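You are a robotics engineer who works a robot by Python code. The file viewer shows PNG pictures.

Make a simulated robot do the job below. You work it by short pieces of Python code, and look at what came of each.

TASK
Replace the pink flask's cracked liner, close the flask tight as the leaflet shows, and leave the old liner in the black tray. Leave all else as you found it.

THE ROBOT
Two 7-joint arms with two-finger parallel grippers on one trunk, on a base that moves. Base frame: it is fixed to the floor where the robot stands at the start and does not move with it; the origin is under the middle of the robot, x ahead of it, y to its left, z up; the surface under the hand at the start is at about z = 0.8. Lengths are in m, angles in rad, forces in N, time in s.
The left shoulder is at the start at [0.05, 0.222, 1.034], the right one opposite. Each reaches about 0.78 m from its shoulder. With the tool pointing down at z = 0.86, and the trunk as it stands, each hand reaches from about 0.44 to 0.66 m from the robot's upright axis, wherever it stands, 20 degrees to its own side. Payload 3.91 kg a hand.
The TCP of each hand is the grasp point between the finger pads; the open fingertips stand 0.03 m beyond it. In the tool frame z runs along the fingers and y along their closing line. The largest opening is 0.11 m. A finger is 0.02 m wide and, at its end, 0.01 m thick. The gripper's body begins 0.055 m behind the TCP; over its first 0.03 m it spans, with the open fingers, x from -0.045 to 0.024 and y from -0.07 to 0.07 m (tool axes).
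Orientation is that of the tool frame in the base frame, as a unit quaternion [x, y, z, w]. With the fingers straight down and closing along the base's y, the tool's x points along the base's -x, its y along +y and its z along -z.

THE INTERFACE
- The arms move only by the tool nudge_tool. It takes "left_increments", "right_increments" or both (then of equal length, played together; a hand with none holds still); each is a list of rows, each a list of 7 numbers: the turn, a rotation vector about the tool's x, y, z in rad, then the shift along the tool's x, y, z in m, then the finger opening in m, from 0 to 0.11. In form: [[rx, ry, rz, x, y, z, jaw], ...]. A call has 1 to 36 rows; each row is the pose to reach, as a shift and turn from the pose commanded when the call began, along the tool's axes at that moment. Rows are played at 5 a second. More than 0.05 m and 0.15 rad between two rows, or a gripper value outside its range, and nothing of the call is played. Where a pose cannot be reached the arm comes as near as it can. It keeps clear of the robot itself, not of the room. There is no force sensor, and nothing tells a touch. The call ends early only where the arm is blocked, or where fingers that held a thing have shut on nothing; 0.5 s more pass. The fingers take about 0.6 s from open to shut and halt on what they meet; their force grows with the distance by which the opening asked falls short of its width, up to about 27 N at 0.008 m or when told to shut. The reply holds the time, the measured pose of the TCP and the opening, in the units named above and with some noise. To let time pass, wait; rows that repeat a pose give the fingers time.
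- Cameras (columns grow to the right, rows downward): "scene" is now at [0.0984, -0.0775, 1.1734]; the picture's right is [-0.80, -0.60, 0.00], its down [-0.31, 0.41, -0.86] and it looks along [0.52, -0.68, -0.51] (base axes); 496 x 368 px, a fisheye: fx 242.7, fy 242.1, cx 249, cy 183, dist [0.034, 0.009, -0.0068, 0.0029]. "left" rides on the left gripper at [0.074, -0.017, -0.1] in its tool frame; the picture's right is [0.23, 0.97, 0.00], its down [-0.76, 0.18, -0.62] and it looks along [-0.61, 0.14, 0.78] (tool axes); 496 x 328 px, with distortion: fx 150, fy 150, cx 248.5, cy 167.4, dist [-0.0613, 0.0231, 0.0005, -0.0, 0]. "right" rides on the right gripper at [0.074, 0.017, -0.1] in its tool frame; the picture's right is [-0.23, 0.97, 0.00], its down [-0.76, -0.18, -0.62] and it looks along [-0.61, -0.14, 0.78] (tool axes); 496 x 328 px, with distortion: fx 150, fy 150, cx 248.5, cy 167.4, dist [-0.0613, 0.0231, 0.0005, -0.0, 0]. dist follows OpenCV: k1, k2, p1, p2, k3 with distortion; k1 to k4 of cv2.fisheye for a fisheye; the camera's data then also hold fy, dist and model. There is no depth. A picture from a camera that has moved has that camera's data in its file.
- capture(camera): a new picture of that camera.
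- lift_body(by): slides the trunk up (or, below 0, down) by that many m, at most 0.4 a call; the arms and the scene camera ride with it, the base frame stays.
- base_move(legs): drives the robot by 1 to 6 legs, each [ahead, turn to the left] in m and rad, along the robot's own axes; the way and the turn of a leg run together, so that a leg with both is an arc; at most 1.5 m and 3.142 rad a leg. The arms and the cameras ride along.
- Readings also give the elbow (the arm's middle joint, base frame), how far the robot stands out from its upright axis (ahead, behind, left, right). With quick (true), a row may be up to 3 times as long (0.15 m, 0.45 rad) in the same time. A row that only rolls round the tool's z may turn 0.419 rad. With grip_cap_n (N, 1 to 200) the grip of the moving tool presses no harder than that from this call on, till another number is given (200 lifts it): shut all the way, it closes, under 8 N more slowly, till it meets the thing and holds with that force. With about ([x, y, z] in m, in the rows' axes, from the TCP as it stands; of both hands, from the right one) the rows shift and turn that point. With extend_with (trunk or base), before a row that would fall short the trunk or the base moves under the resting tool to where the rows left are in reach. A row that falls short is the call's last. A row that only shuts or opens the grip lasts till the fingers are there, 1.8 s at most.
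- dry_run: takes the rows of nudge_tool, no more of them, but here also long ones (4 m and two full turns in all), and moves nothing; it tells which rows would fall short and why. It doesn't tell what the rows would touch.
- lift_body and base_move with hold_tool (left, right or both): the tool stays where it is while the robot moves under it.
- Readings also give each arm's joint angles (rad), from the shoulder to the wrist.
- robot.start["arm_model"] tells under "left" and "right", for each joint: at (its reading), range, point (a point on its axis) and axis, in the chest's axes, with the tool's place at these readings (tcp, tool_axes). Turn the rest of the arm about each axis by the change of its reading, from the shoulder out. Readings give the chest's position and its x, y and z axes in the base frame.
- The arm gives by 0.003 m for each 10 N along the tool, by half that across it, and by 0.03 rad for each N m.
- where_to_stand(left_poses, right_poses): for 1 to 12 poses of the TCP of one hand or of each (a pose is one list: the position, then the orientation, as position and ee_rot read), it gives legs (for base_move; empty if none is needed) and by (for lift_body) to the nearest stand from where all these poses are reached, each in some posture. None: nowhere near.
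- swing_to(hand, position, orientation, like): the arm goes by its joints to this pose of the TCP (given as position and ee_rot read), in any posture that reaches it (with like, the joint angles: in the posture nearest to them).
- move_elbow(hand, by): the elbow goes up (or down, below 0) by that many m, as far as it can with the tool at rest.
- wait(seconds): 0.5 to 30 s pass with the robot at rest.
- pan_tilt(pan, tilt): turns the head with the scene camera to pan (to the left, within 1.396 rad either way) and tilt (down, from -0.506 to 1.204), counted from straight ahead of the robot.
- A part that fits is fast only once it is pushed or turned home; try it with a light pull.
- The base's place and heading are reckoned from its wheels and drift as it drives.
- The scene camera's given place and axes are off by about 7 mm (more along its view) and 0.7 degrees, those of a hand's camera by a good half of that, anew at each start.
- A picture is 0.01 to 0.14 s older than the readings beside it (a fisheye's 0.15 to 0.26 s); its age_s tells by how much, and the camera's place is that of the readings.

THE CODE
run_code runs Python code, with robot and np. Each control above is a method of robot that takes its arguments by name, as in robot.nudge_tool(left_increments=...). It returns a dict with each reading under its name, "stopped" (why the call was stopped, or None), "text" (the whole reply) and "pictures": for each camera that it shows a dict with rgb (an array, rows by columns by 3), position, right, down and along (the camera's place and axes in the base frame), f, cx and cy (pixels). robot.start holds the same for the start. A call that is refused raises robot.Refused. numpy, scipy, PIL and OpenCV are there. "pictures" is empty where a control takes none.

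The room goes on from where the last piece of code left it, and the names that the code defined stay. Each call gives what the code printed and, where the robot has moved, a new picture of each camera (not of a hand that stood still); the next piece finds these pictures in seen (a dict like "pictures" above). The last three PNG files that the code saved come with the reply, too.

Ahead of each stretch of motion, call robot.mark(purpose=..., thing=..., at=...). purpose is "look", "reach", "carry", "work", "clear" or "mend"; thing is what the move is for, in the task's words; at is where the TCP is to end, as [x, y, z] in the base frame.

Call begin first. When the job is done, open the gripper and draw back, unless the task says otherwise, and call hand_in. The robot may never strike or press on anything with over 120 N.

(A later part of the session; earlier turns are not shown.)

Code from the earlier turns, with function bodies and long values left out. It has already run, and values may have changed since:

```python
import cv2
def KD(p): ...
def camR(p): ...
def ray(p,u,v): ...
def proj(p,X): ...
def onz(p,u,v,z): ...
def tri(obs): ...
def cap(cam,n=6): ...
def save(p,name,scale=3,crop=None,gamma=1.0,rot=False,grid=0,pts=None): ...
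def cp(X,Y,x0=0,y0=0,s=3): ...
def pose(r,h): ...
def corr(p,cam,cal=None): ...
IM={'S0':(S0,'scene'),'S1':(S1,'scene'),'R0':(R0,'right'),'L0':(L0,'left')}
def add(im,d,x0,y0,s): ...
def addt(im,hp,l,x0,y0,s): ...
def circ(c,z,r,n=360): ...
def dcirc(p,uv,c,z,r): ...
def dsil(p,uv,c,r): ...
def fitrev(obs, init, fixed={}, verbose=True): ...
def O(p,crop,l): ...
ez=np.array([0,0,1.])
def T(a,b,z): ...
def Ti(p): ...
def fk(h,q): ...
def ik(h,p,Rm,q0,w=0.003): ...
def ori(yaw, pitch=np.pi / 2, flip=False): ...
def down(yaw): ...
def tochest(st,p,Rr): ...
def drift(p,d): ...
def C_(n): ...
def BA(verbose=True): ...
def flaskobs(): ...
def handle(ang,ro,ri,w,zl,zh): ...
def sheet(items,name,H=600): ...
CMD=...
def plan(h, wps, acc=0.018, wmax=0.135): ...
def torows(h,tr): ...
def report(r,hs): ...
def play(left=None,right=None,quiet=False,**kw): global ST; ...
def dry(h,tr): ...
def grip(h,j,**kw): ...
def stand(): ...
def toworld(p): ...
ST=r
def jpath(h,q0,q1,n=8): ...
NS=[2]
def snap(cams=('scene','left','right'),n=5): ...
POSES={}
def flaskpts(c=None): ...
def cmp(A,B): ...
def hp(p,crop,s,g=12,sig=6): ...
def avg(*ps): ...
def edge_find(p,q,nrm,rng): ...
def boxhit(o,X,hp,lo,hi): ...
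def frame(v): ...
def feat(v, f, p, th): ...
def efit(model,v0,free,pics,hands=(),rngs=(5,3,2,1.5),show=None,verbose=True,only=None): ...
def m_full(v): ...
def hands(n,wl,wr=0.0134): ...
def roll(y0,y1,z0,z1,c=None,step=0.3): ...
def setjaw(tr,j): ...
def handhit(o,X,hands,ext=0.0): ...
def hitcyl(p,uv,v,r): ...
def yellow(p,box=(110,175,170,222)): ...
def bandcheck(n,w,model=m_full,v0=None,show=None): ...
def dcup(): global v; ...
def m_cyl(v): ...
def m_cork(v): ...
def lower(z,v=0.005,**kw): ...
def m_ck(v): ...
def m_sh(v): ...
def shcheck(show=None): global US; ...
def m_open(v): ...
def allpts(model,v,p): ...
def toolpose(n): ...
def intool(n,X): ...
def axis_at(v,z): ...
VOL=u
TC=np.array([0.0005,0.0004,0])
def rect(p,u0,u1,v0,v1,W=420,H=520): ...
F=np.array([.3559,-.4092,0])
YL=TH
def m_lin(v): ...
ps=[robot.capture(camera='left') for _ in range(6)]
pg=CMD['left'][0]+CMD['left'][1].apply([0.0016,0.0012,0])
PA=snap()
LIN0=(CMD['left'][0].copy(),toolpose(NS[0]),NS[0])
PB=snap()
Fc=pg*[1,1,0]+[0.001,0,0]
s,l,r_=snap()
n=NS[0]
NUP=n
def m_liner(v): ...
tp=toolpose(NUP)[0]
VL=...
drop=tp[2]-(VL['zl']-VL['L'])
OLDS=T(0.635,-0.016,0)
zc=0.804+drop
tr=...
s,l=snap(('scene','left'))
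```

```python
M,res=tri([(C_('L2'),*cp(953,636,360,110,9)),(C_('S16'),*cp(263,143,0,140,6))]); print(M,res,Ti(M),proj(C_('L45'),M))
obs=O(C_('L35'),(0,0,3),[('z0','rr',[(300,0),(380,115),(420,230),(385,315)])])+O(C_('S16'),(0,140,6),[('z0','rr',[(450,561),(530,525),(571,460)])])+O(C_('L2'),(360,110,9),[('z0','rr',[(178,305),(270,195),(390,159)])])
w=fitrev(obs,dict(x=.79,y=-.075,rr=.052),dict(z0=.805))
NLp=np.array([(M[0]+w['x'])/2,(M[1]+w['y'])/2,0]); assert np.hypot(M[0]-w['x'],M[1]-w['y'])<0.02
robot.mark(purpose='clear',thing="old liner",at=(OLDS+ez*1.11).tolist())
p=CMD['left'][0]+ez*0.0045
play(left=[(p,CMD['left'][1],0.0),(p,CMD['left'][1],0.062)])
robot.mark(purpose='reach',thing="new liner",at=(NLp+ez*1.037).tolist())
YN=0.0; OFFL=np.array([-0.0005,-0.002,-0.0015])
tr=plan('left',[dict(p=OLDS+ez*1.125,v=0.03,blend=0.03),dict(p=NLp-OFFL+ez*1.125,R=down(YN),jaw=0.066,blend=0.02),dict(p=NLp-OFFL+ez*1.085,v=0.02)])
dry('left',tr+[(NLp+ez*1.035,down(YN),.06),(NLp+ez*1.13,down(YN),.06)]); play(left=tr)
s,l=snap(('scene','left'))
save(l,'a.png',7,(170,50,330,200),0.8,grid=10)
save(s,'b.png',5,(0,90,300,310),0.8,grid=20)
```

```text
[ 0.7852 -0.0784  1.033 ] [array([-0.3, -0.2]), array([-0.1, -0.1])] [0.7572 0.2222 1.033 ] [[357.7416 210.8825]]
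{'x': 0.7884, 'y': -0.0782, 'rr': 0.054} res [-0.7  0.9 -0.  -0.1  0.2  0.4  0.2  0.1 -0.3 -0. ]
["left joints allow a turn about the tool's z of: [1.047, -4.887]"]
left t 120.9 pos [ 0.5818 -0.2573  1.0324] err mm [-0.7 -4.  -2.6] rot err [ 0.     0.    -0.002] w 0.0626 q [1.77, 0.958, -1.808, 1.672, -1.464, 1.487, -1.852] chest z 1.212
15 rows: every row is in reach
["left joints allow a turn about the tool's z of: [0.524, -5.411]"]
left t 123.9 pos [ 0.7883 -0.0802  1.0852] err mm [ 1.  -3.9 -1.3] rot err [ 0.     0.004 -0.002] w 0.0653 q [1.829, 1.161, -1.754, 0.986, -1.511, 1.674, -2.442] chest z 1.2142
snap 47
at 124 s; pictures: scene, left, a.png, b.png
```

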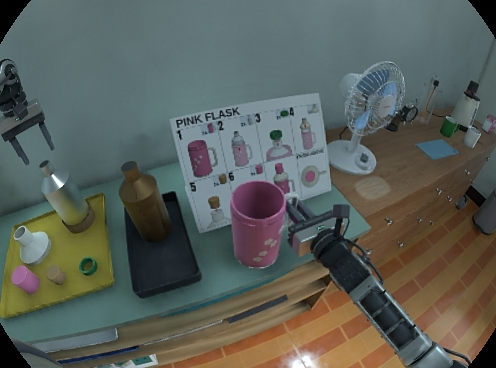

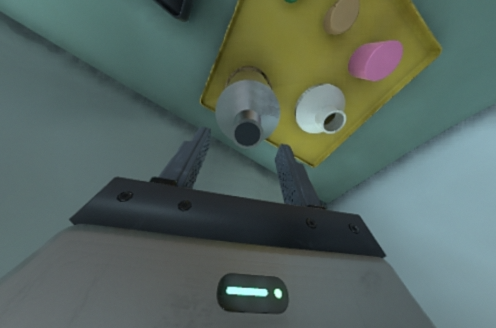

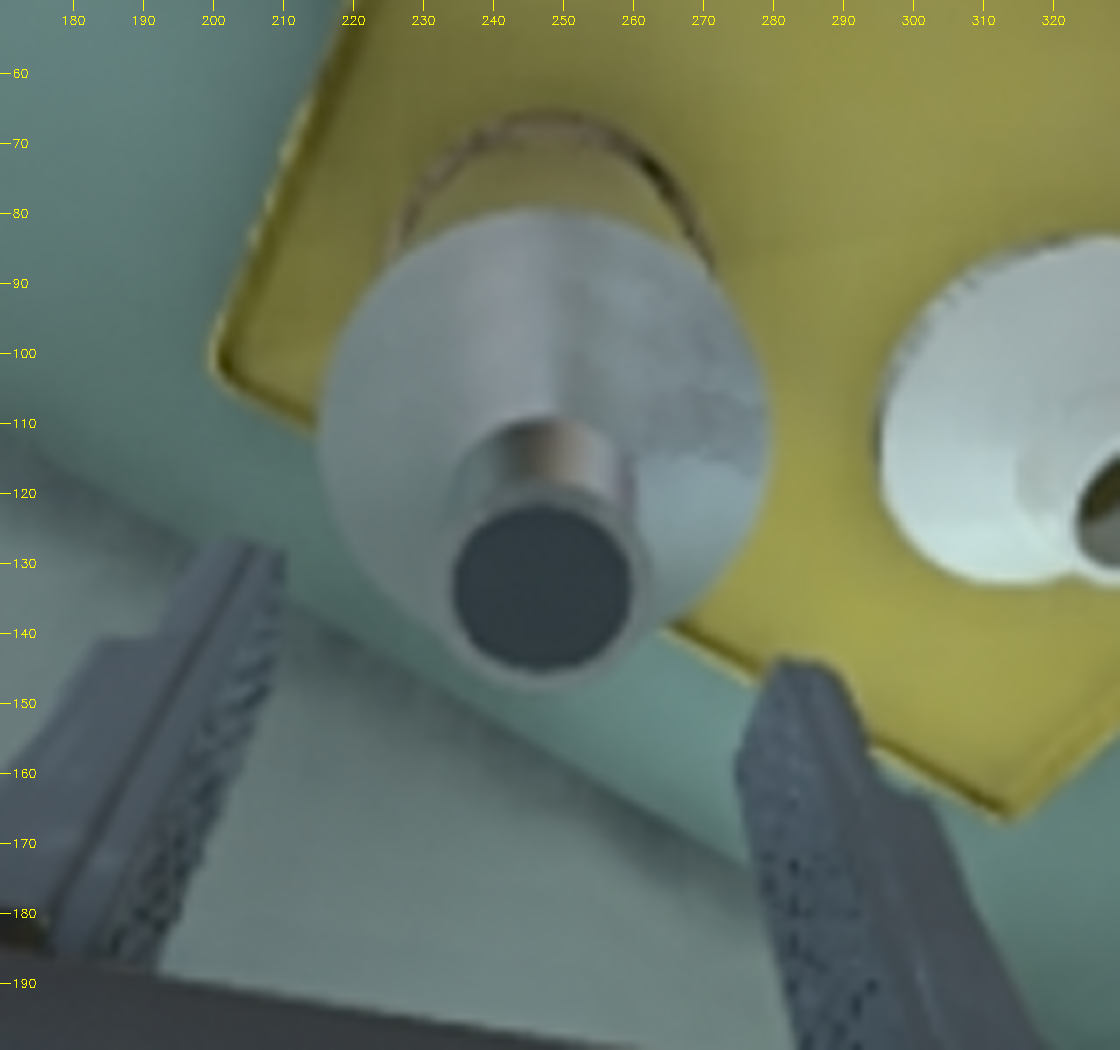

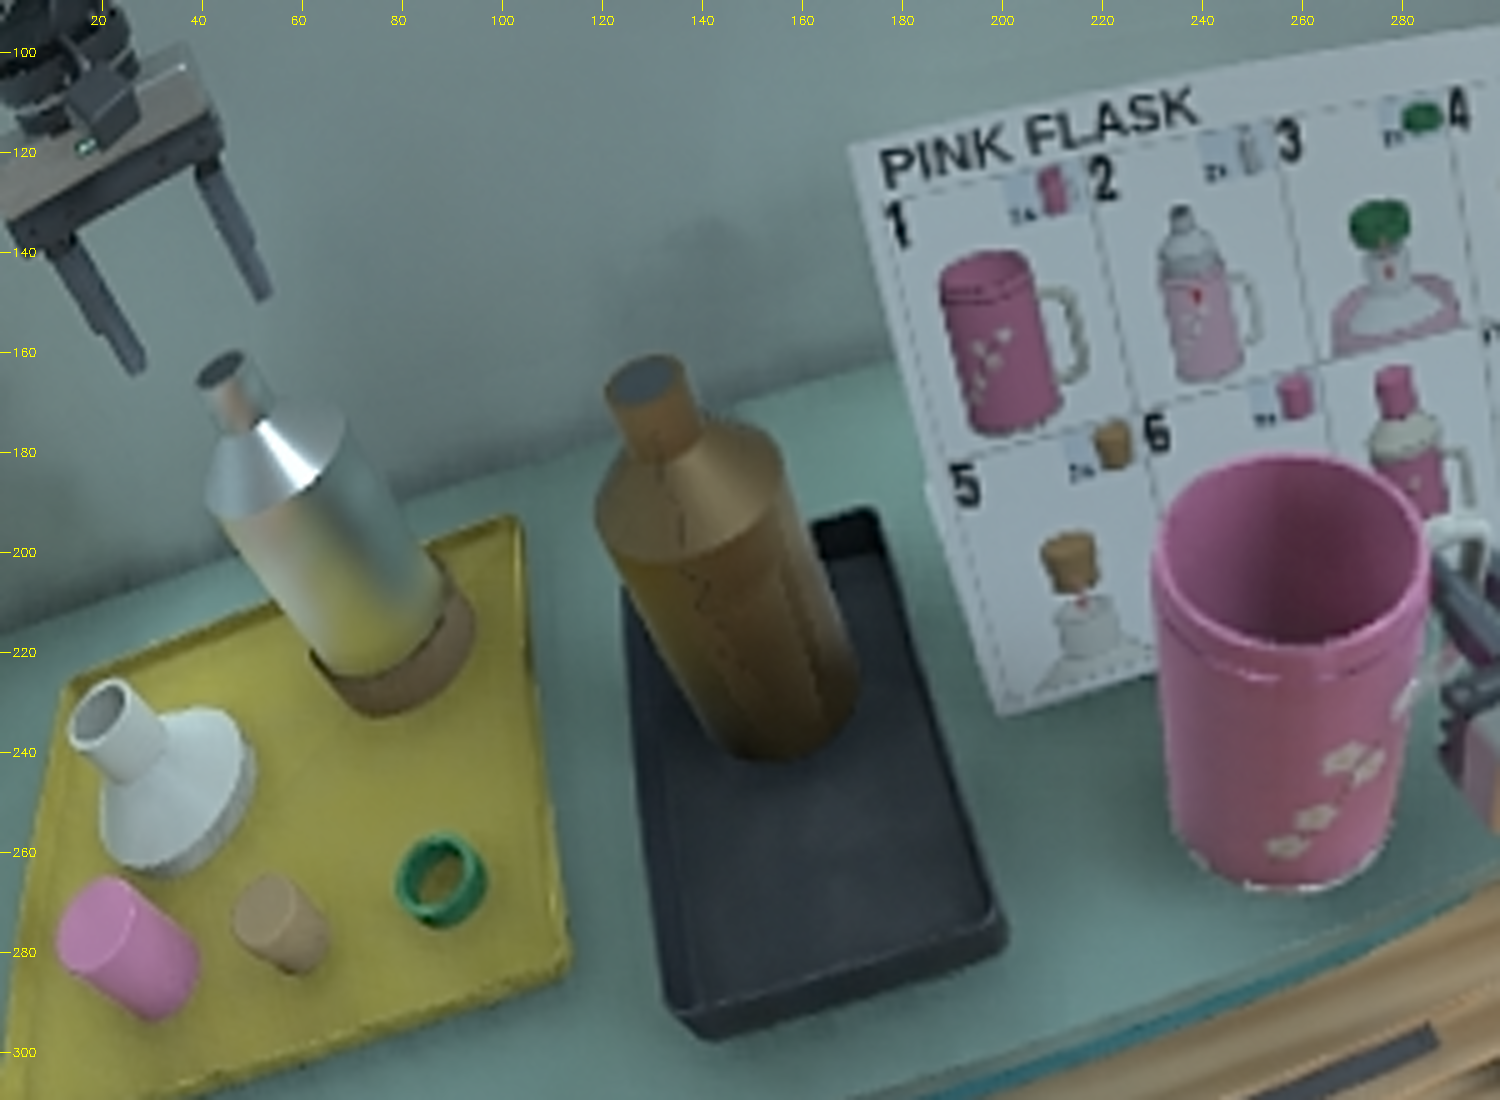

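```python
def fitliner(n,v0,w,free=('x','y','zl'),show=None,rngs=(5,3,2,1.5)):
    u=efit(m_liner,v0,list(free),[C_('L%d'%n)],hands(n,w),rngs=rngs,only=[['c']],verbose=False)
    u=efit(m_liner,u,list(free),[C_('L%d'%n)],hands(n,w),rngs=(2,1.5,1.5),only=[['li','c']],show=show); return u
# refine the liner's own measures on the old one in the hand
u=efit(m_liner,dict(VL,zl=toolpose(NUP)[0][2]-.002,hc=.066,tx=0,ty=0),['x','y','zl','hc'],[C_('L%d'%NUP)],hands(NUP,.0356),rngs=(2,1.5,1.5),only=[['li','l2','c']])
print('old in hand',intool(NUP,axis_at(u,u['zl']))); VL.update(hc=u['hc'],hn=.031,L=.23)
VN=fitliner(47,dict(VL,x=NLp[0],y=NLp[1],zl=1.034,tx=0,ty=0,zp=1.03),.066,show='a.png'); d=intool(47,axis_at(VN,VN['zl'])); print(d)
assert np.hypot(*d[:2])<0.008 and 0.04<d[2]<0.06
pg=CMD['left'][0]+CMD['left'][1].apply(d-TC-[0,0,0.0018])
play(left=plan('left',[dict(p=pg,jaw=0.056,v=0.018)]))
snap(('left',)); n=NS[0]; VN=fitliner(n,VN,.056,show='a.png'); d=intool(n,axis_at(VN,VN['zl'])); print(d)
assert np.linalg.norm(d)<0.006
pg=pg+CMD['left'][1].apply(0.7*(d-TC-[0,0,0.0018]))
play(left=[(pg,down(YN),0.05),(pg,down(YN),0.0)],grip_cap_n=24)
snap(('left',)); n=NS[0]; VN=fitliner(n,VN,.036,show='b.png'); print(intool(n,axis_at(VN,VN['zl'])))
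```

```text
{'x': 0.3548, 'y': -0.4089, 'zl': 1.2482, 'hc': 0.0613} n 246 med 0.13
old in hand [0.0007 0.0007 0.0024]
{'x': 0.7857, 'y': -0.0763, 'zl': 1.0334} n 222 med 0.11
[0.     0.0025 0.0522]
["left joints allow a turn about the tool's z of: [0.524, -5.411]"]
left t 125.1 pos [ 0.7867 -0.0754  1.0356] err mm [-1.1 -1.3 -0.5] rot err [ 0.     0.006 -0.002] w 0.057 q [1.717, 1.19, -1.763, 1.026, -1.492, 1.555, -2.433] chest z 1.2142
snap 48
{'x': 0.7874, 'y': -0.0771, 'zl': 1.0333} n 191 med 0.07
[-0.0009 -0.0008  0.0018]
["left joints allow a turn about the tool's z of: [0.524, -5.411]"]
left t 126.1 pos [ 0.7874 -0.0782  1.0342] err mm [-1.4 -3.2 -1.9] rot err [0.    0.006 0.   ] w 0.0355 q [1.716, 1.18, -1.761, 1.012, -1.491, 1.555, -2.435] chest z 1.2142
snap 49
{'x': 0.7865, 'y': -0.0781, 'zl': 1.0333} n 183 med 0.06
[0.0005 0.0006 0.0016]
at 126 s; pictures: scene, left, a.png, b.png
```

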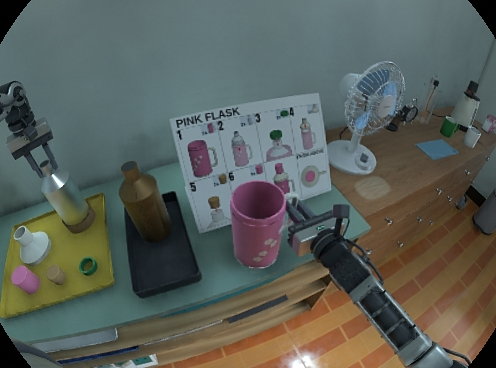

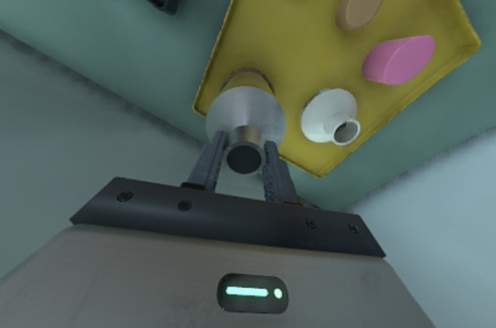

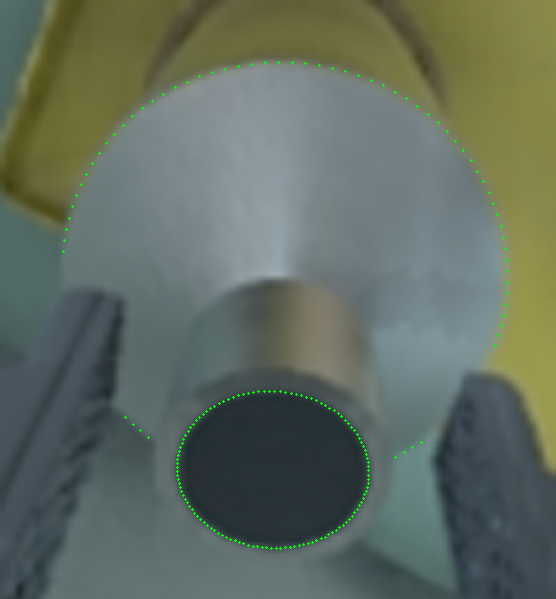

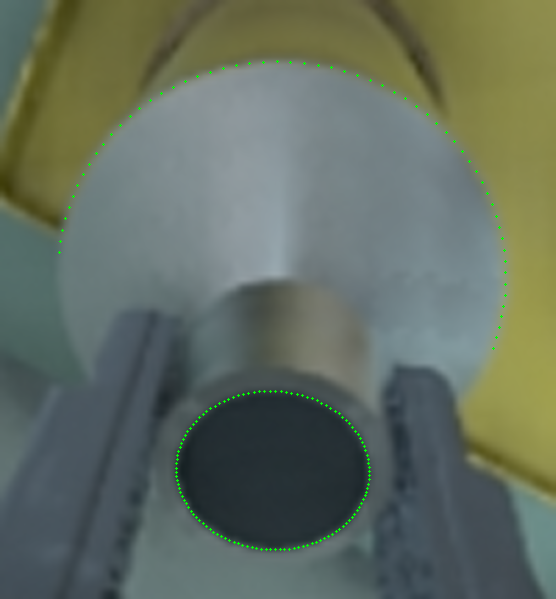

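```python
robot.mark(purpose='carry',thing="new liner",at=(F+ez*1.039).tolist())
lower(1.115,0.018)
s,l=snap(('scene','left'))
save(s,'a.png',6,(0,70,160,260),0.8,grid=20)
```

```text
["left joints allow a turn about the tool's z of: [0.524, -5.411]"]
left t 127.8 pos [ 0.7878 -0.0787  1.1133] err mm [-1.  -3.7 -1.7] rot err [0.    0.006 0.   ] w 0.0355 q [1.862, 1.14, -1.707, 0.948, -1.545, 1.751, -2.457] chest z 1.2142
snap 50
at 128 s; pictures: scene, left, a.png
```

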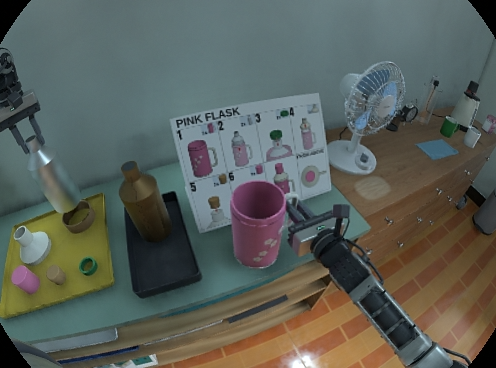

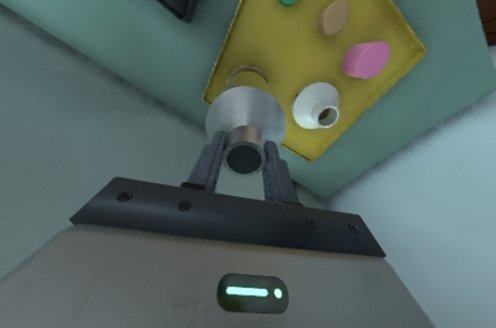

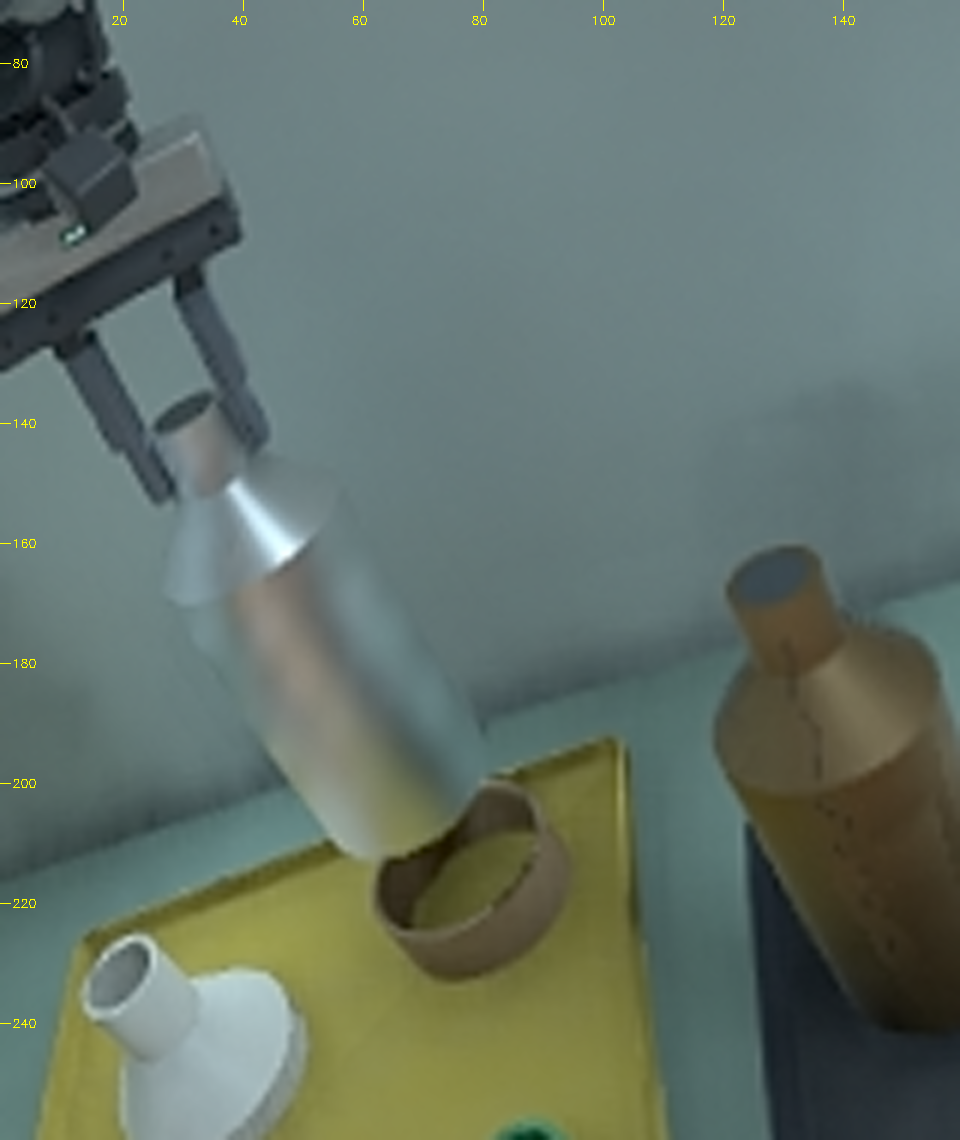

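```python
Fl=LIN0[0]*[1,1,0]+[0.001,0,0]
tr=plan('left',[dict(p=T(0.58,0.17,1.19),R=down(-0.1),blend=0.08,v=0.036),dict(p=T(0.495,0.0,1.25),R=down(-0.25),blend=0.08,v=0.036),dict(p=Fl+ez*1.252,R=down(YL),v=0.036)],acc=0.010)
idx=np.arange(len(tr)); t=robot.dry_run(left_increments=torows('left',tr))['text']; print(len(tr),t); assert 'every row' in t
print(min(np.linalg.norm((p-OLDS)[:2]) for p,_,_ in tr))
play(left=tr)
s,l,r_=snap(); n=NS[0]; print(toolpose(n)[0]-CMD['left'][0])
sheet([(C_('S45'),(220,165,300,235),None),(s,(220,165,300,235),None)],'a.png',620)
sheet([(C_('L45'),(200,50,295,130),None),(l,(200,50,295,130),None)],'b.png',600)
sheet([(C_('R45'),(0,0,180,150),None),(r_,(0,0,180,150),None)],'c.png',600)
```

```text
22 every row is in reach
0.1308163317636959
["left joints allow a turn about the tool's z of: [1.571, -5.061]"]
left t 133.0 pos [ 0.3556 -0.4091  1.2499] err mm [-0.5 -2.8 -2.1] rot err [0.004 0.001 0.003] w 0.0355 q [2.154, 0.182, -1.663, 1.253, -1.025, 1.766, -1.545] chest z 1.2137
snap 51
[-0.0009 -0.0023 -0.003 ]
at 133 s; pictures: scene, left, a.png, b.png, c.png
```

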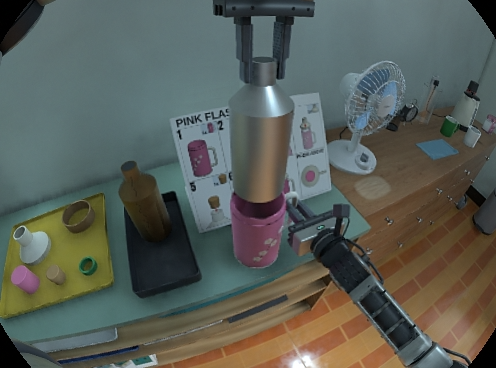

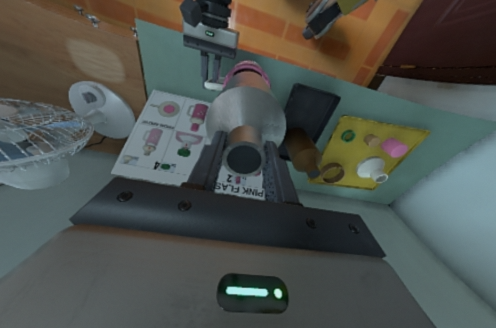

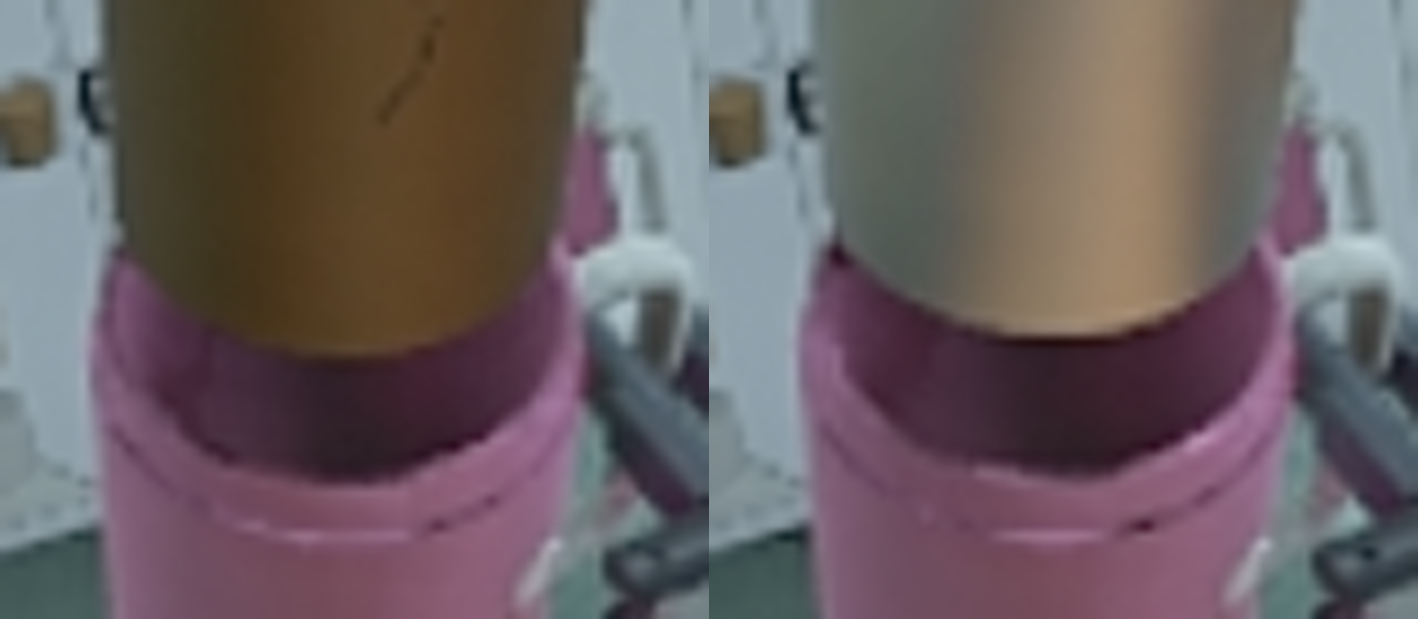

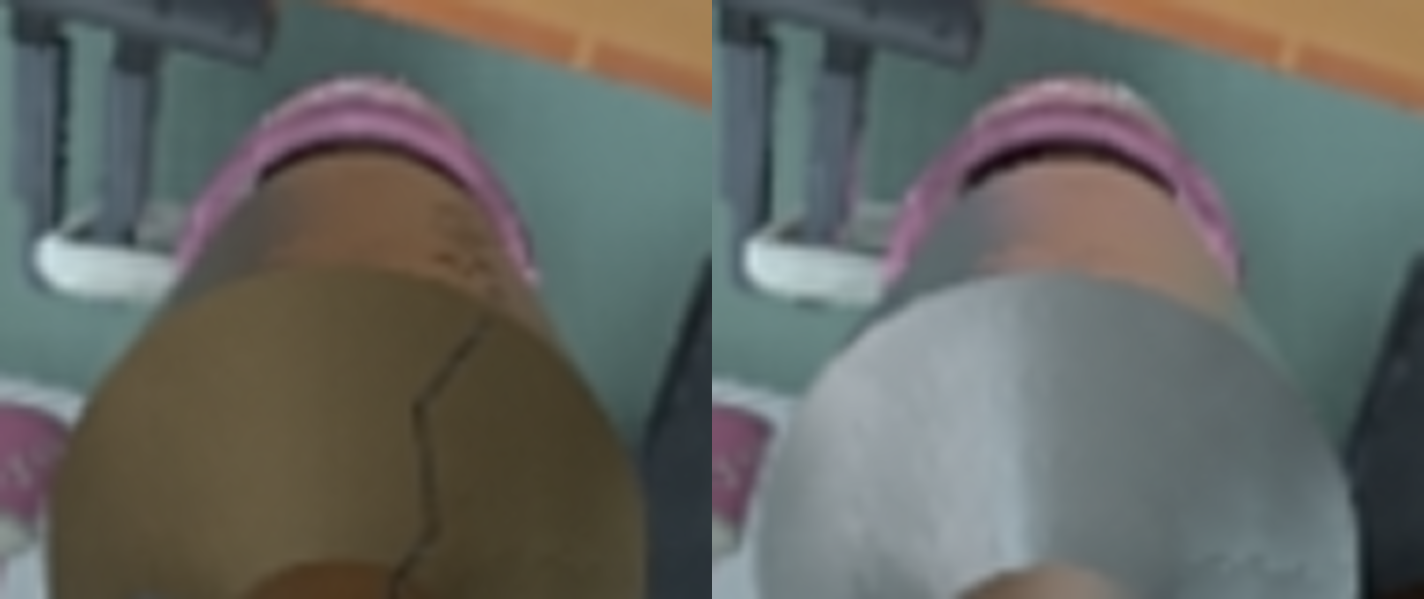

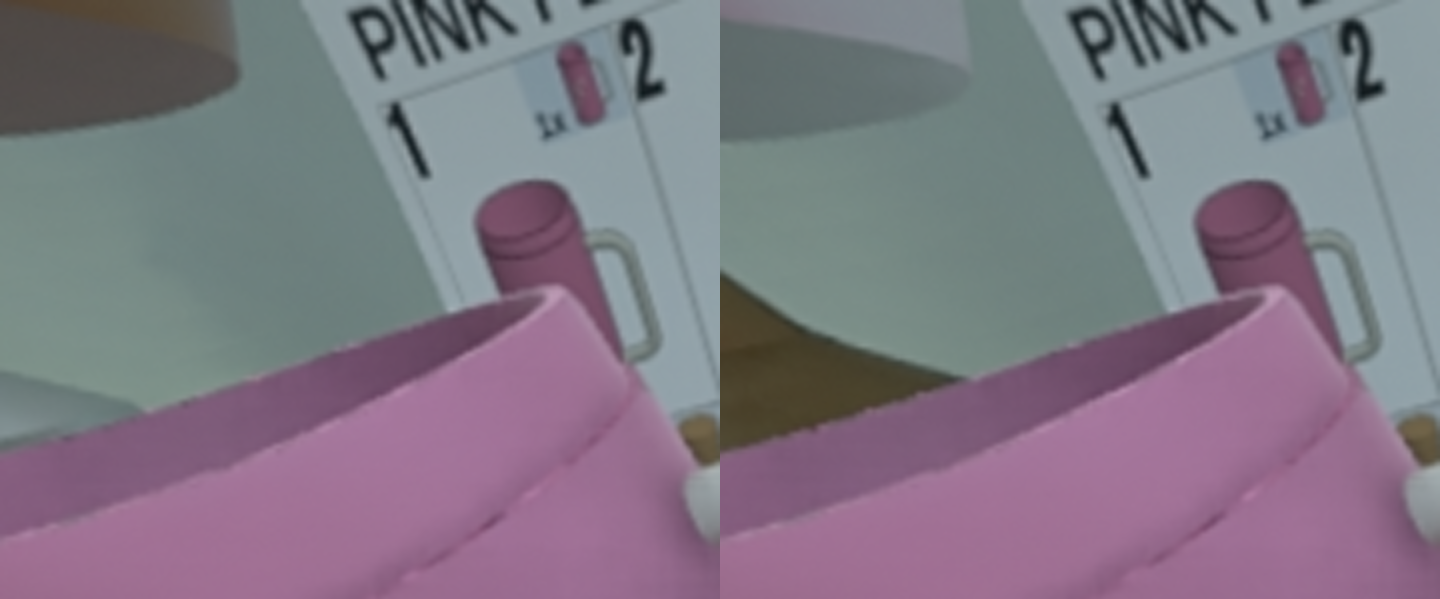

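```python
def align(n,show=None):
    tp=toolpose(n)[0]; s,l,r_=[C_(c+str(n)) for c in 'SLR']; H=hands(n,.0356); zb=tp[2]-0.2295
    def m_b(v): return {'lo':('c',v['zb'],.046),'side':('s',v['zb'],v['zb']+.05,.046)},[(v['zb'],.046),(v['zb']+.165,.046),(v['zb']+.2,.018)]
    def m_r(v): return {'ti':('c',.9908,.0487),'to':('c',.9908,.0529),'body':('s',.90,.97,.0559)},[(.8,.0559),(.975,.0559),(.976,.0529),(.9908,.0529),(.9909,0),(zb-1e-4,0),(zb,.0475),(zb+.165,.0475)]
    for nm,p,ob,orr in(('scene',s,['lo','side'],['ti','body']),('left',l,['lo'],['ti','body']),('right',r_,['lo','side'],['to','body'])):
        try:
            a=efit(m_b,dict(x=.356,y=-.4095,zb=zb),['x','y']+(['zb'] if nm=='right' else []),[p],H,rngs=(7,4,2,1.5) if nm=='right' else (2,1.5,1),only=[ob],verbose=False,show=show if nm=='right' else None)
            b=efit(m_r,dict(x=.3555,y=-.4095),['x','y']+(['dz'] if nm=='right' else []),[p],H,rngs=(2,1.5,1),only=[orr],verbose=False)
            print(n,nm,'bottom',np.array([a['x'],a['y'],a['zb']]),'rim',np.array([b['x'],b['y'],b.get('dz',0)]),'diff mm',np.round([(a['x']-b['x'])*1e3,(a['y']-b['y'])*1e3],1))
        except Exception as e: print(nm,e)
align(45); align(51,'a.png')
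```

```text
45 scene bottom [ 0.3575 -0.4098  1.0212] rim [ 0.355  -0.4106  0.    ] diff mm [2.4 0.8]
45 left bottom [ 0.355  -0.4094  1.0212] rim [ 0.3557 -0.4106  0.    ] diff mm [-0.7  1.3]
45 right bottom [ 0.3273 -0.4156  1.0177] rim [ 0.3568 -0.4084 -0.0002] diff mm [-29.5  -7.2]
51 scene bottom [ 0.3577 -0.4108  1.0195] rim [ 0.3553 -0.4104  0.    ] diff mm [ 2.3 -0.4]
51 left bottom [ 0.3559 -0.4084  1.0195] rim [ 0.3557 -0.4089  0.    ] diff mm [0.2 0.6]
51 right bottom [ 0.3342 -0.4164  1.0164] rim [ 0.3554 -0.4081 -0.0005] diff mm [-21.2  -8.3]
at 133 s; pictures: a.png
```

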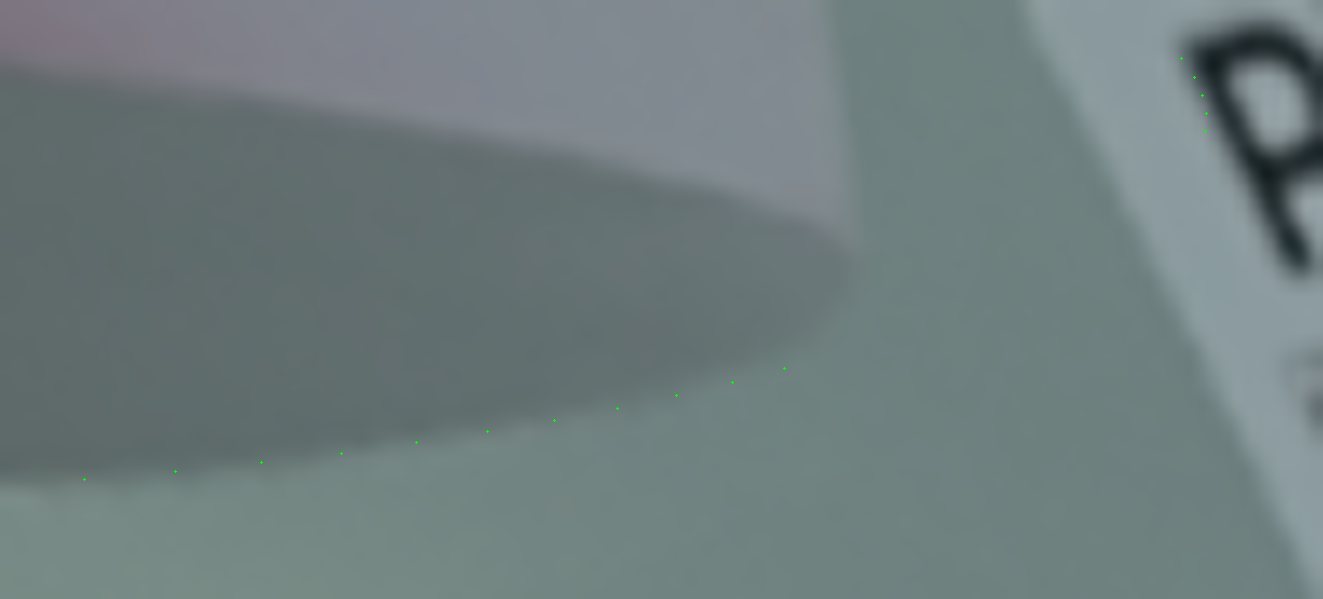

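```python
Fl=Fl+[-0.0007,-0.0003,0]
play(left=plan('left',[dict(p=Fl+ez*1.20,v=0.009)])); report(ST,['right'])
assert ST['left_position'][2]-1.20<0.002
play(left=plan('left',[dict(p=Fl+ez*1.056,v=0.022),dict(p=Fl+ez*1.0385,v=0.005)],acc=0.01)); report(ST,['right'])
def lincheck():
    s,l,r_=snap(); n=NS[0]; tp=toolpose(n)[0]
    u=efit(m_lin,dict(VOL,zl=tp[2]-.002),['x','y','dz'],[l],hands(n,.036),rngs=(2.5,1.5,1.5),only=[['ti','body','bot']],verbose=False)
    w=efit(m_liner,dict(VL,x=tp[0],y=tp[1],zl=tp[2]-.002,tx=0,ty=0,zp=1.03),['x','y','zl'],[l],hands(n,.036),rngs=(2.5,1.5),only=[['li']],verbose=False)
    print('lag',tp-CMD['left'][0],'rim in tool',intool(n,axis_at(u,u['zt'])),'mouth in tool',intool(n,axis_at(w,w['zl'])))
    return s,l,r_
s,l,r_=lincheck()
sheet([(C_('R43'),(0,0,160,140),None),(r_,(0,0,160,140),None)],'a.png',600)
sheet([(C_('L43'),(185,55,305,185),None),(l,(185,55,305,185),None)],'b.png',700)
```

```text
["left joints allow a turn about the tool's z of: [1.571, -4.887]"]
left t 134.9 pos [ 0.3548 -0.4079  1.1979] err mm [-0.6 -1.3 -2.1] rot err [ 0.004 -0.003  0.003] w 0.0355 q [2.093, 0.225, -1.714, 1.398, -1.066, 1.642, -1.491] chest z 1.2138
right t 134.9 pos [ 0.3172 -0.4979  0.9112] err mm [-2.8  2.1 -0.3] rot err [ 0.001 -0.003 -0.002] w 0.0134 q [0.068, 0.405, -0.6, 1.829, -0.234, -0.272, -2.529] chest z 1.2138
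["left joints allow a turn about the tool's z of: [1.571, -4.712]"]
left t 137.7 pos [ 0.3549 -0.4073  1.0391] err mm [-0.5 -0.7  0.6] rot err [0.004 0.001 0.001] w 0.0355 q [1.854, 0.248, -1.88, 1.573, -1.286, 1.344, -1.395] chest z 1.2126
right t 137.7 pos [ 0.3172 -0.4978  0.9111] err mm [-2.8  2.2 -0.4] rot err [0.004 0.002 0.002] w 0.0134 q [0.07, 0.407, -0.6, 1.831, -0.23, -0.276, -2.527] chest z 1.2126
snap 52
lag [ 0.0003 -0.0013  0.0004] rim in tool [-0.0012 -0.0011  0.0495] mouth in tool [0.0004 0.0006 0.0015]
at 138 s; pictures: scene, left, a.png, b.png
```

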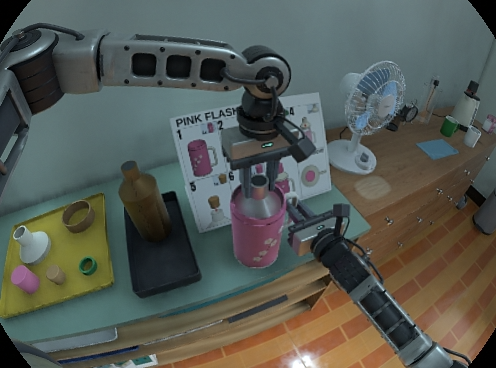

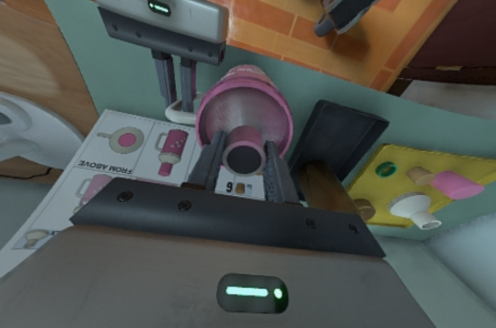

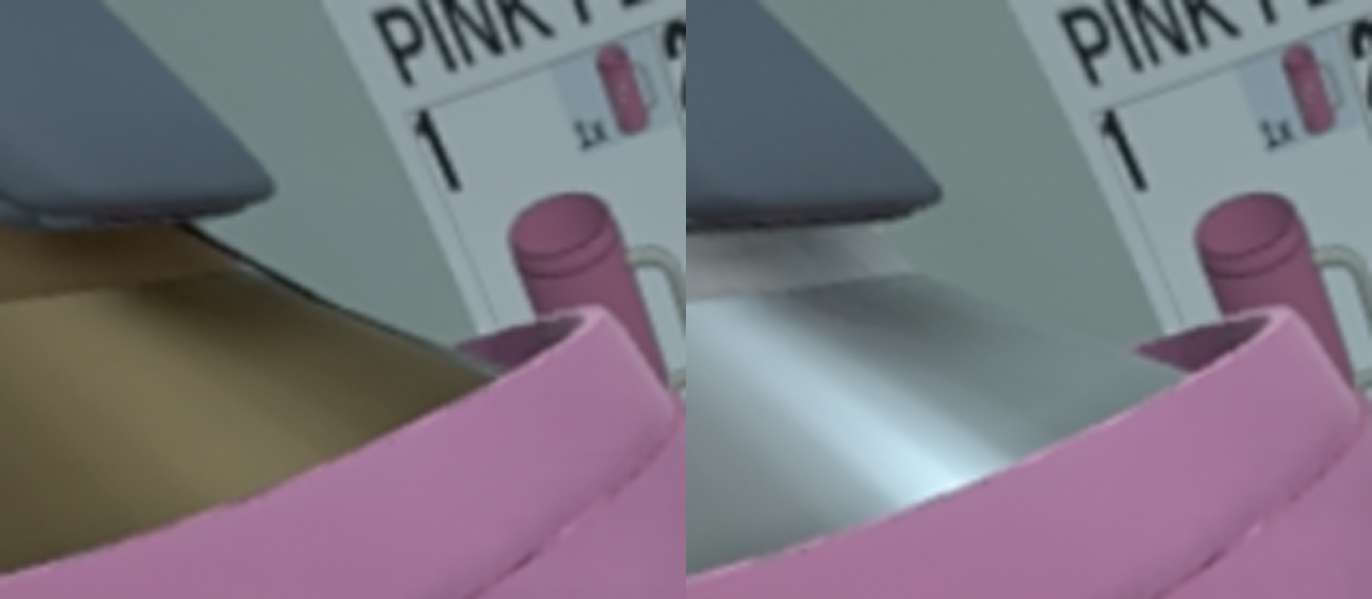

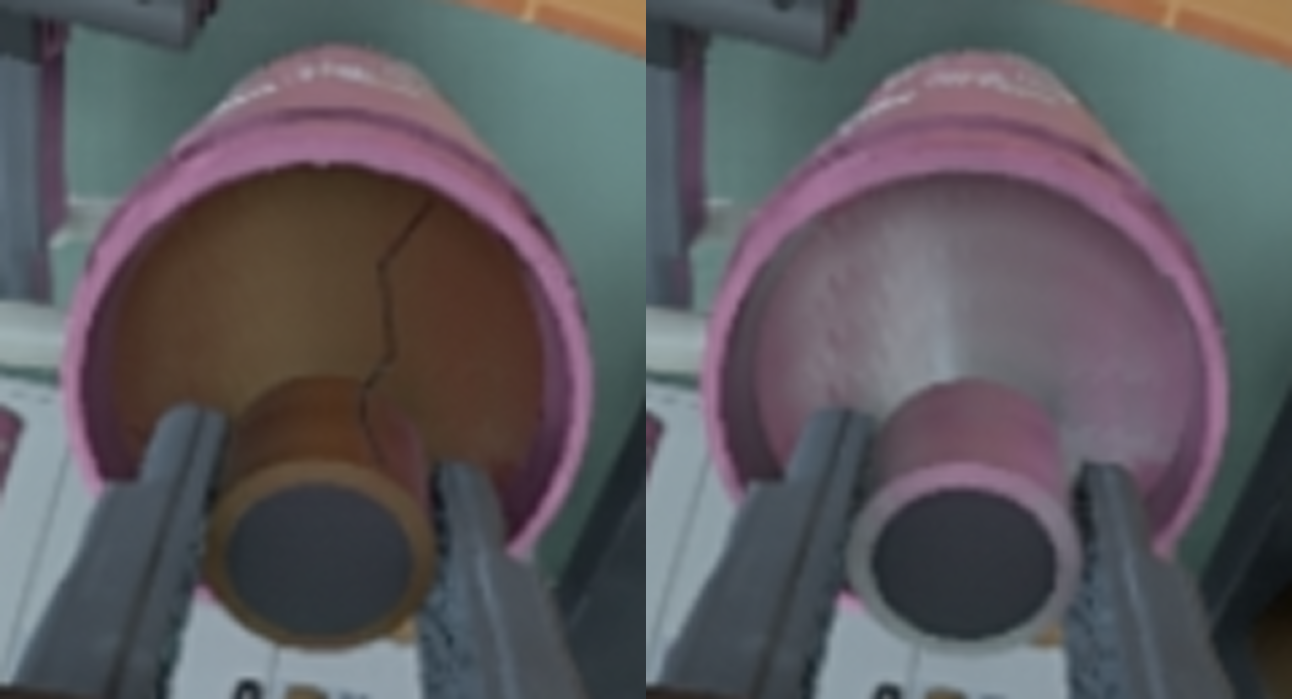

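```python
for n in(37,38,39,42,43,44):
    l=C_('L%d'%n); tp=toolpose(n)[0]
    u=efit(m_lin,dict(VOL,zl=1.036),['x','y','dz'],[l],hands(n,.05),rngs=(2.5,1.5,1.5),only=[['ti','body','bot']],verbose=False)
    w=efit(m_liner,dict(VL,x=u['x'],y=u['y'],zl=1.037+(.01 if n==44 else 0),tx=0,ty=0,zp=1.03),['x','y','zl'],[l],hands(n,.05),rngs=(2,1.5),only=[['li','l2']],verbose=False)
    print(n,axis_at(w,w['zl'])-axis_at(u,u['zt']))
Fl=Fl+CMD['left'][1].apply([-0.0012,-0.001,0])
robot.mark(purpose='work',thing="new liner",at=(F+ez*1.039).tolist())
play(left=plan('left',[dict(p=Fl+ez*1.036,v=0.002)]))
P1=lincheck()
sheet([(C_('R42'),(0,0,160,140),None),(P1[2],(0,0,160,140),None)],'a.png',600)
```

```text
37 [0.0006 0.0007 0.045 ]
38 [0.0004 0.0008 0.0457]
39 [0.0003 0.0007 0.0444]
42 [0.0001 0.0011 0.0463]
43 [0.0003 0.0005 0.0456]
44 [-0.0012 -0.0001  0.0558]
["left joints allow a turn about the tool's z of: [1.571, -4.712]"]
left t 138.3 pos [ 0.3549 -0.409   1.0389] err mm [-1.2 -1.   2.9] rot err [0.008 0.    0.001] w 0.0355 q [1.852, 0.241, -1.878, 1.562, -1.285, 1.349, -1.398] chest z 1.2126
snap 53
lag [-0.0022 -0.0003  0.0037] rim in tool [-0.0009 -0.0002  0.0489] mouth in tool [0.0004 0.0006 0.0015]
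at 138 s; pictures: scene, a.png
```

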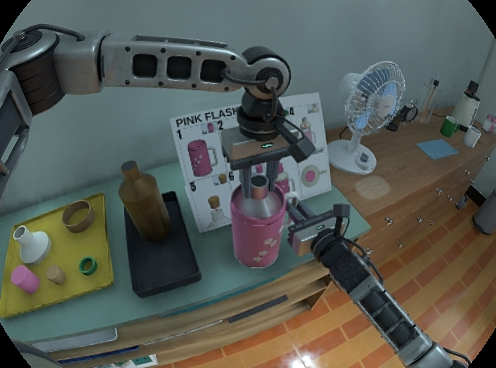

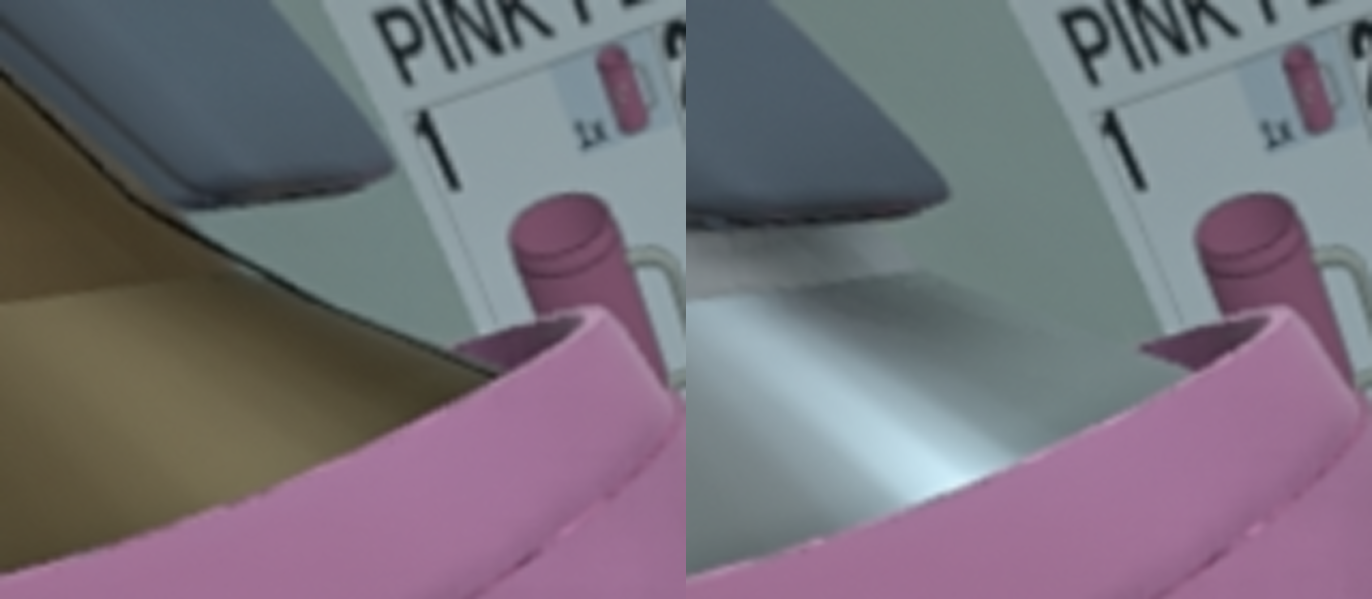

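```python
play(left=plan('left',[dict(p=Fl+ez*1.0428,v=0.003)]))
P2=lincheck()
sheet([(P1[2],(0,20,130,120),None),(P2[2],(0,20,130,120),None)],'a.png',550)
```

```text
["left joints allow a turn about the tool's z of: [1.571, -4.712]"]
left t 139.2 pos [ 0.3556 -0.4088  1.04  ] err mm [-0.5 -0.8 -2.8] rot err [0.006 0.001 0.001] w 0.0355 q [1.857, 0.244, -1.876, 1.566, -1.283, 1.351, -1.396] chest z 1.2124
snap 54
lag [-0.0009  0.0003 -0.0025] rim in tool [-0.0006 -0.      0.0503] mouth in tool [0.0004 0.0006 0.0016]
at 139 s; pictures: scene, a.png
```

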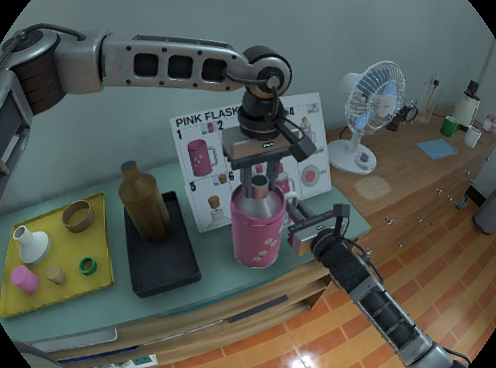

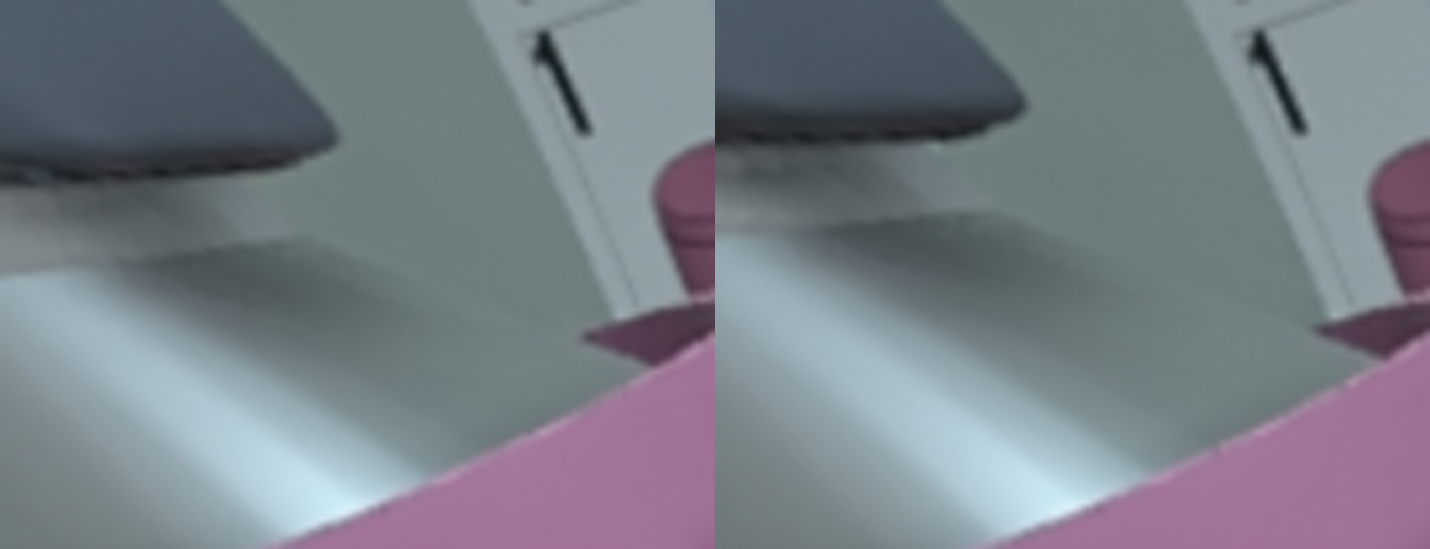

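```python
def shift(a,b,box):
    A=a['rgb'][box[1]:box[3],box[0]:box[2]].mean(2).astype(np.float32);B=b['rgb'][box[1]:box[3],box[0]:box[2]].mean(2).astype(np.float32)
    W=np.eye(2,3,dtype=np.float32); _,W=cv2.findTransformECC(A,B,W,cv2.MOTION_TRANSLATION,(3,100,1e-6),None,3); return W[:,2]
ns=[n for n in sorted(POSES) if 'R%d'%n in IM and n>=16]
for a,b in zip(ns[:-1],ns[1:]):
    A,B=IM['R%d'%a][0],IM['R%d'%b][0]
    print(a,b,'leaflet',np.round(shift(A,B,(255,5,385,150)),2),'handle',np.round(shift(A,B,(165,112,186,142)),2),'flower',np.round(shift(A,B,(118,196,160,211)),2),'cam',np.round((B['position']-A['position'])*1e3,1))
def neckline(n):
    a=IM['R%d'%n][0]['rgb']; out=[]
    for x in(2,8,14):
        pr=a[55:80,x:x+4].mean(1); g=np.linalg.norm(pr[2:]-pr[:-2],axis=1); g[:5]=0; i=g.argmax(); m=slice(max(i-2,0),i+3); out.append(56+(np.arange(len(g))[m]*g[m]).sum()/g[m].sum())
    return np.round(out,2)
for n in(40,42,43,52,53,54): print(n,neckline(n))
```

```text
16 19 leaflet [-0.28  0.03] handle [-0.15  0.05] flower [0.33 0.19] cam [0.2 0.2 0. ]
19 20 leaflet [-0.16 -0.38] handle [-0.16  0.05] flower [0.38 0.23] cam [-0.3  1.6  1.2]
20 21 leaflet [0.28 0.17] handle [0.08 0.09] flower [-0.08  0.11] cam [0.1 0.2 0. ]
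21 22 leaflet [-0.05 -0.02] handle [-0.03 -0.02] flower [0.02 0.  ] cam [-0.1  0.   0. ]
22 24 leaflet [-0.05  0.03] handle [-0.02  0.03] flower [0.05 0.03] cam [ 0.  -0.1  0. ]
24 25 leaflet [ 0.   -0.01] handle [ 0.   -0.02] flower [ 0.02 -0.01] cam [0. 0. 0.]
25 26 leaflet [ 0.27 -0.1 ] handle [-0.25  0.57] flower [1.11 1.53] cam [0.2 0.4 0. ]
26 27 leaflet [0.42 0.63] handle [ 0.26 -0.49] flower [-0.26 -0.87] cam [-0.1 -0.2  0.7]
27 29 leaflet [-0.76  0.  ] handle [-0.01 -0.29] flower [ 0.04 -0.29] cam [-0.1 -0.6 -1.3]
29 30 leaflet [ 0.11 -0.09] handle [ 0.02 -0.02] flower [0.05 0.07] cam [-0.1  0.1 -0.1]
30 31 leaflet [-0.14 -0.82] handle [-0.08 -0.09] flower [ 0.03 -0.21] cam [ 0.  -0.5  1.6]
31 33 leaflet [0.06 0.3 ] handle [-0.08  0.33] flower [0.52 0.96] cam [-0.5  0.1 -0.1]
33 34 leaflet [-0.04  0.02] handle [-0.15 -0.06] flower [0.07 0.03] cam [ 1.1 -0.1 -0.5]
34 35 leaflet [ 0.13 -0.29] handle [0.07 0.08] flower [ 0.01 -0.04] cam [-0.2  0.1  0.1]
35 37 leaflet [-0.01  0.29] handle [-0.1 -0.1] flower [0.02 0.09] cam [ 0.3  0.1 -0.1]
37 38 leaflet [-0.03 -0.02] handle [-0.02  0.02] flower [ 0.   -0.01] cam [0. 0. 0.]
38 39 leaflet [ 0.02 -0.01] handle [0.01 0.01] flower [0.   0.01] cam [0. 0. 0.]
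39 40 leaflet [-0.03 -0.14] handle [0.01 0.04] flower [ 0.02 -0.03] cam [-0.3 -0.1  0.1]
40 42 leaflet [0.03 0.17] handle [-0.03 -0.02] flower [-0.02  0.01] cam [ 0.3  0.1 -0.1]
42 43 leaflet [ 0.02 -0.01] handle [ 0.03 -0.01] flower [0.01 0.01] cam [ 0.   0.  -0.1]
43 44 leaflet [0.04 0.07] handle [ 0.   -0.01] flower [-0.01 -0.02] cam [ 0.1 -0.1  0.1]
44 45 leaflet [-0.05 -0.06] handle [0.01 0.04] flower [-0.02 -0.  ] cam [-0.1  0.  -0.1]
45 51 leaflet [-0.08  0.01] handle [-0.01  0.04] flower [0.01 0.04] cam [-1.2  0.4 -1.7]
51 52 leaflet [ 0.14 -0.14] handle [ 0.03 -0.03] flower [-0.   -0.02] cam [-0.1  0.1  0. ]
52 53 leaflet [-0.04 -0.03] handle [-0.   -0.01] flower [0.02 0.01] cam [-0.1  0.  -0.1]
53 54 leaflet [0.11 0.16] handle [0.02 0.02] flower [ 0.02 -0.  ] cam [0.2 0.1 0.2]
40 [70.16 69.33 68.67]
42 [69.94 69.22 68.31]
43 [69.75 69.02 68.24]
52 [69.96 69.43 70.16]
53 [69.64 69.18 69.13]
54 [62.93 67.92 67.08]
at 139 s; pictures: none, as the robot has not moved
```

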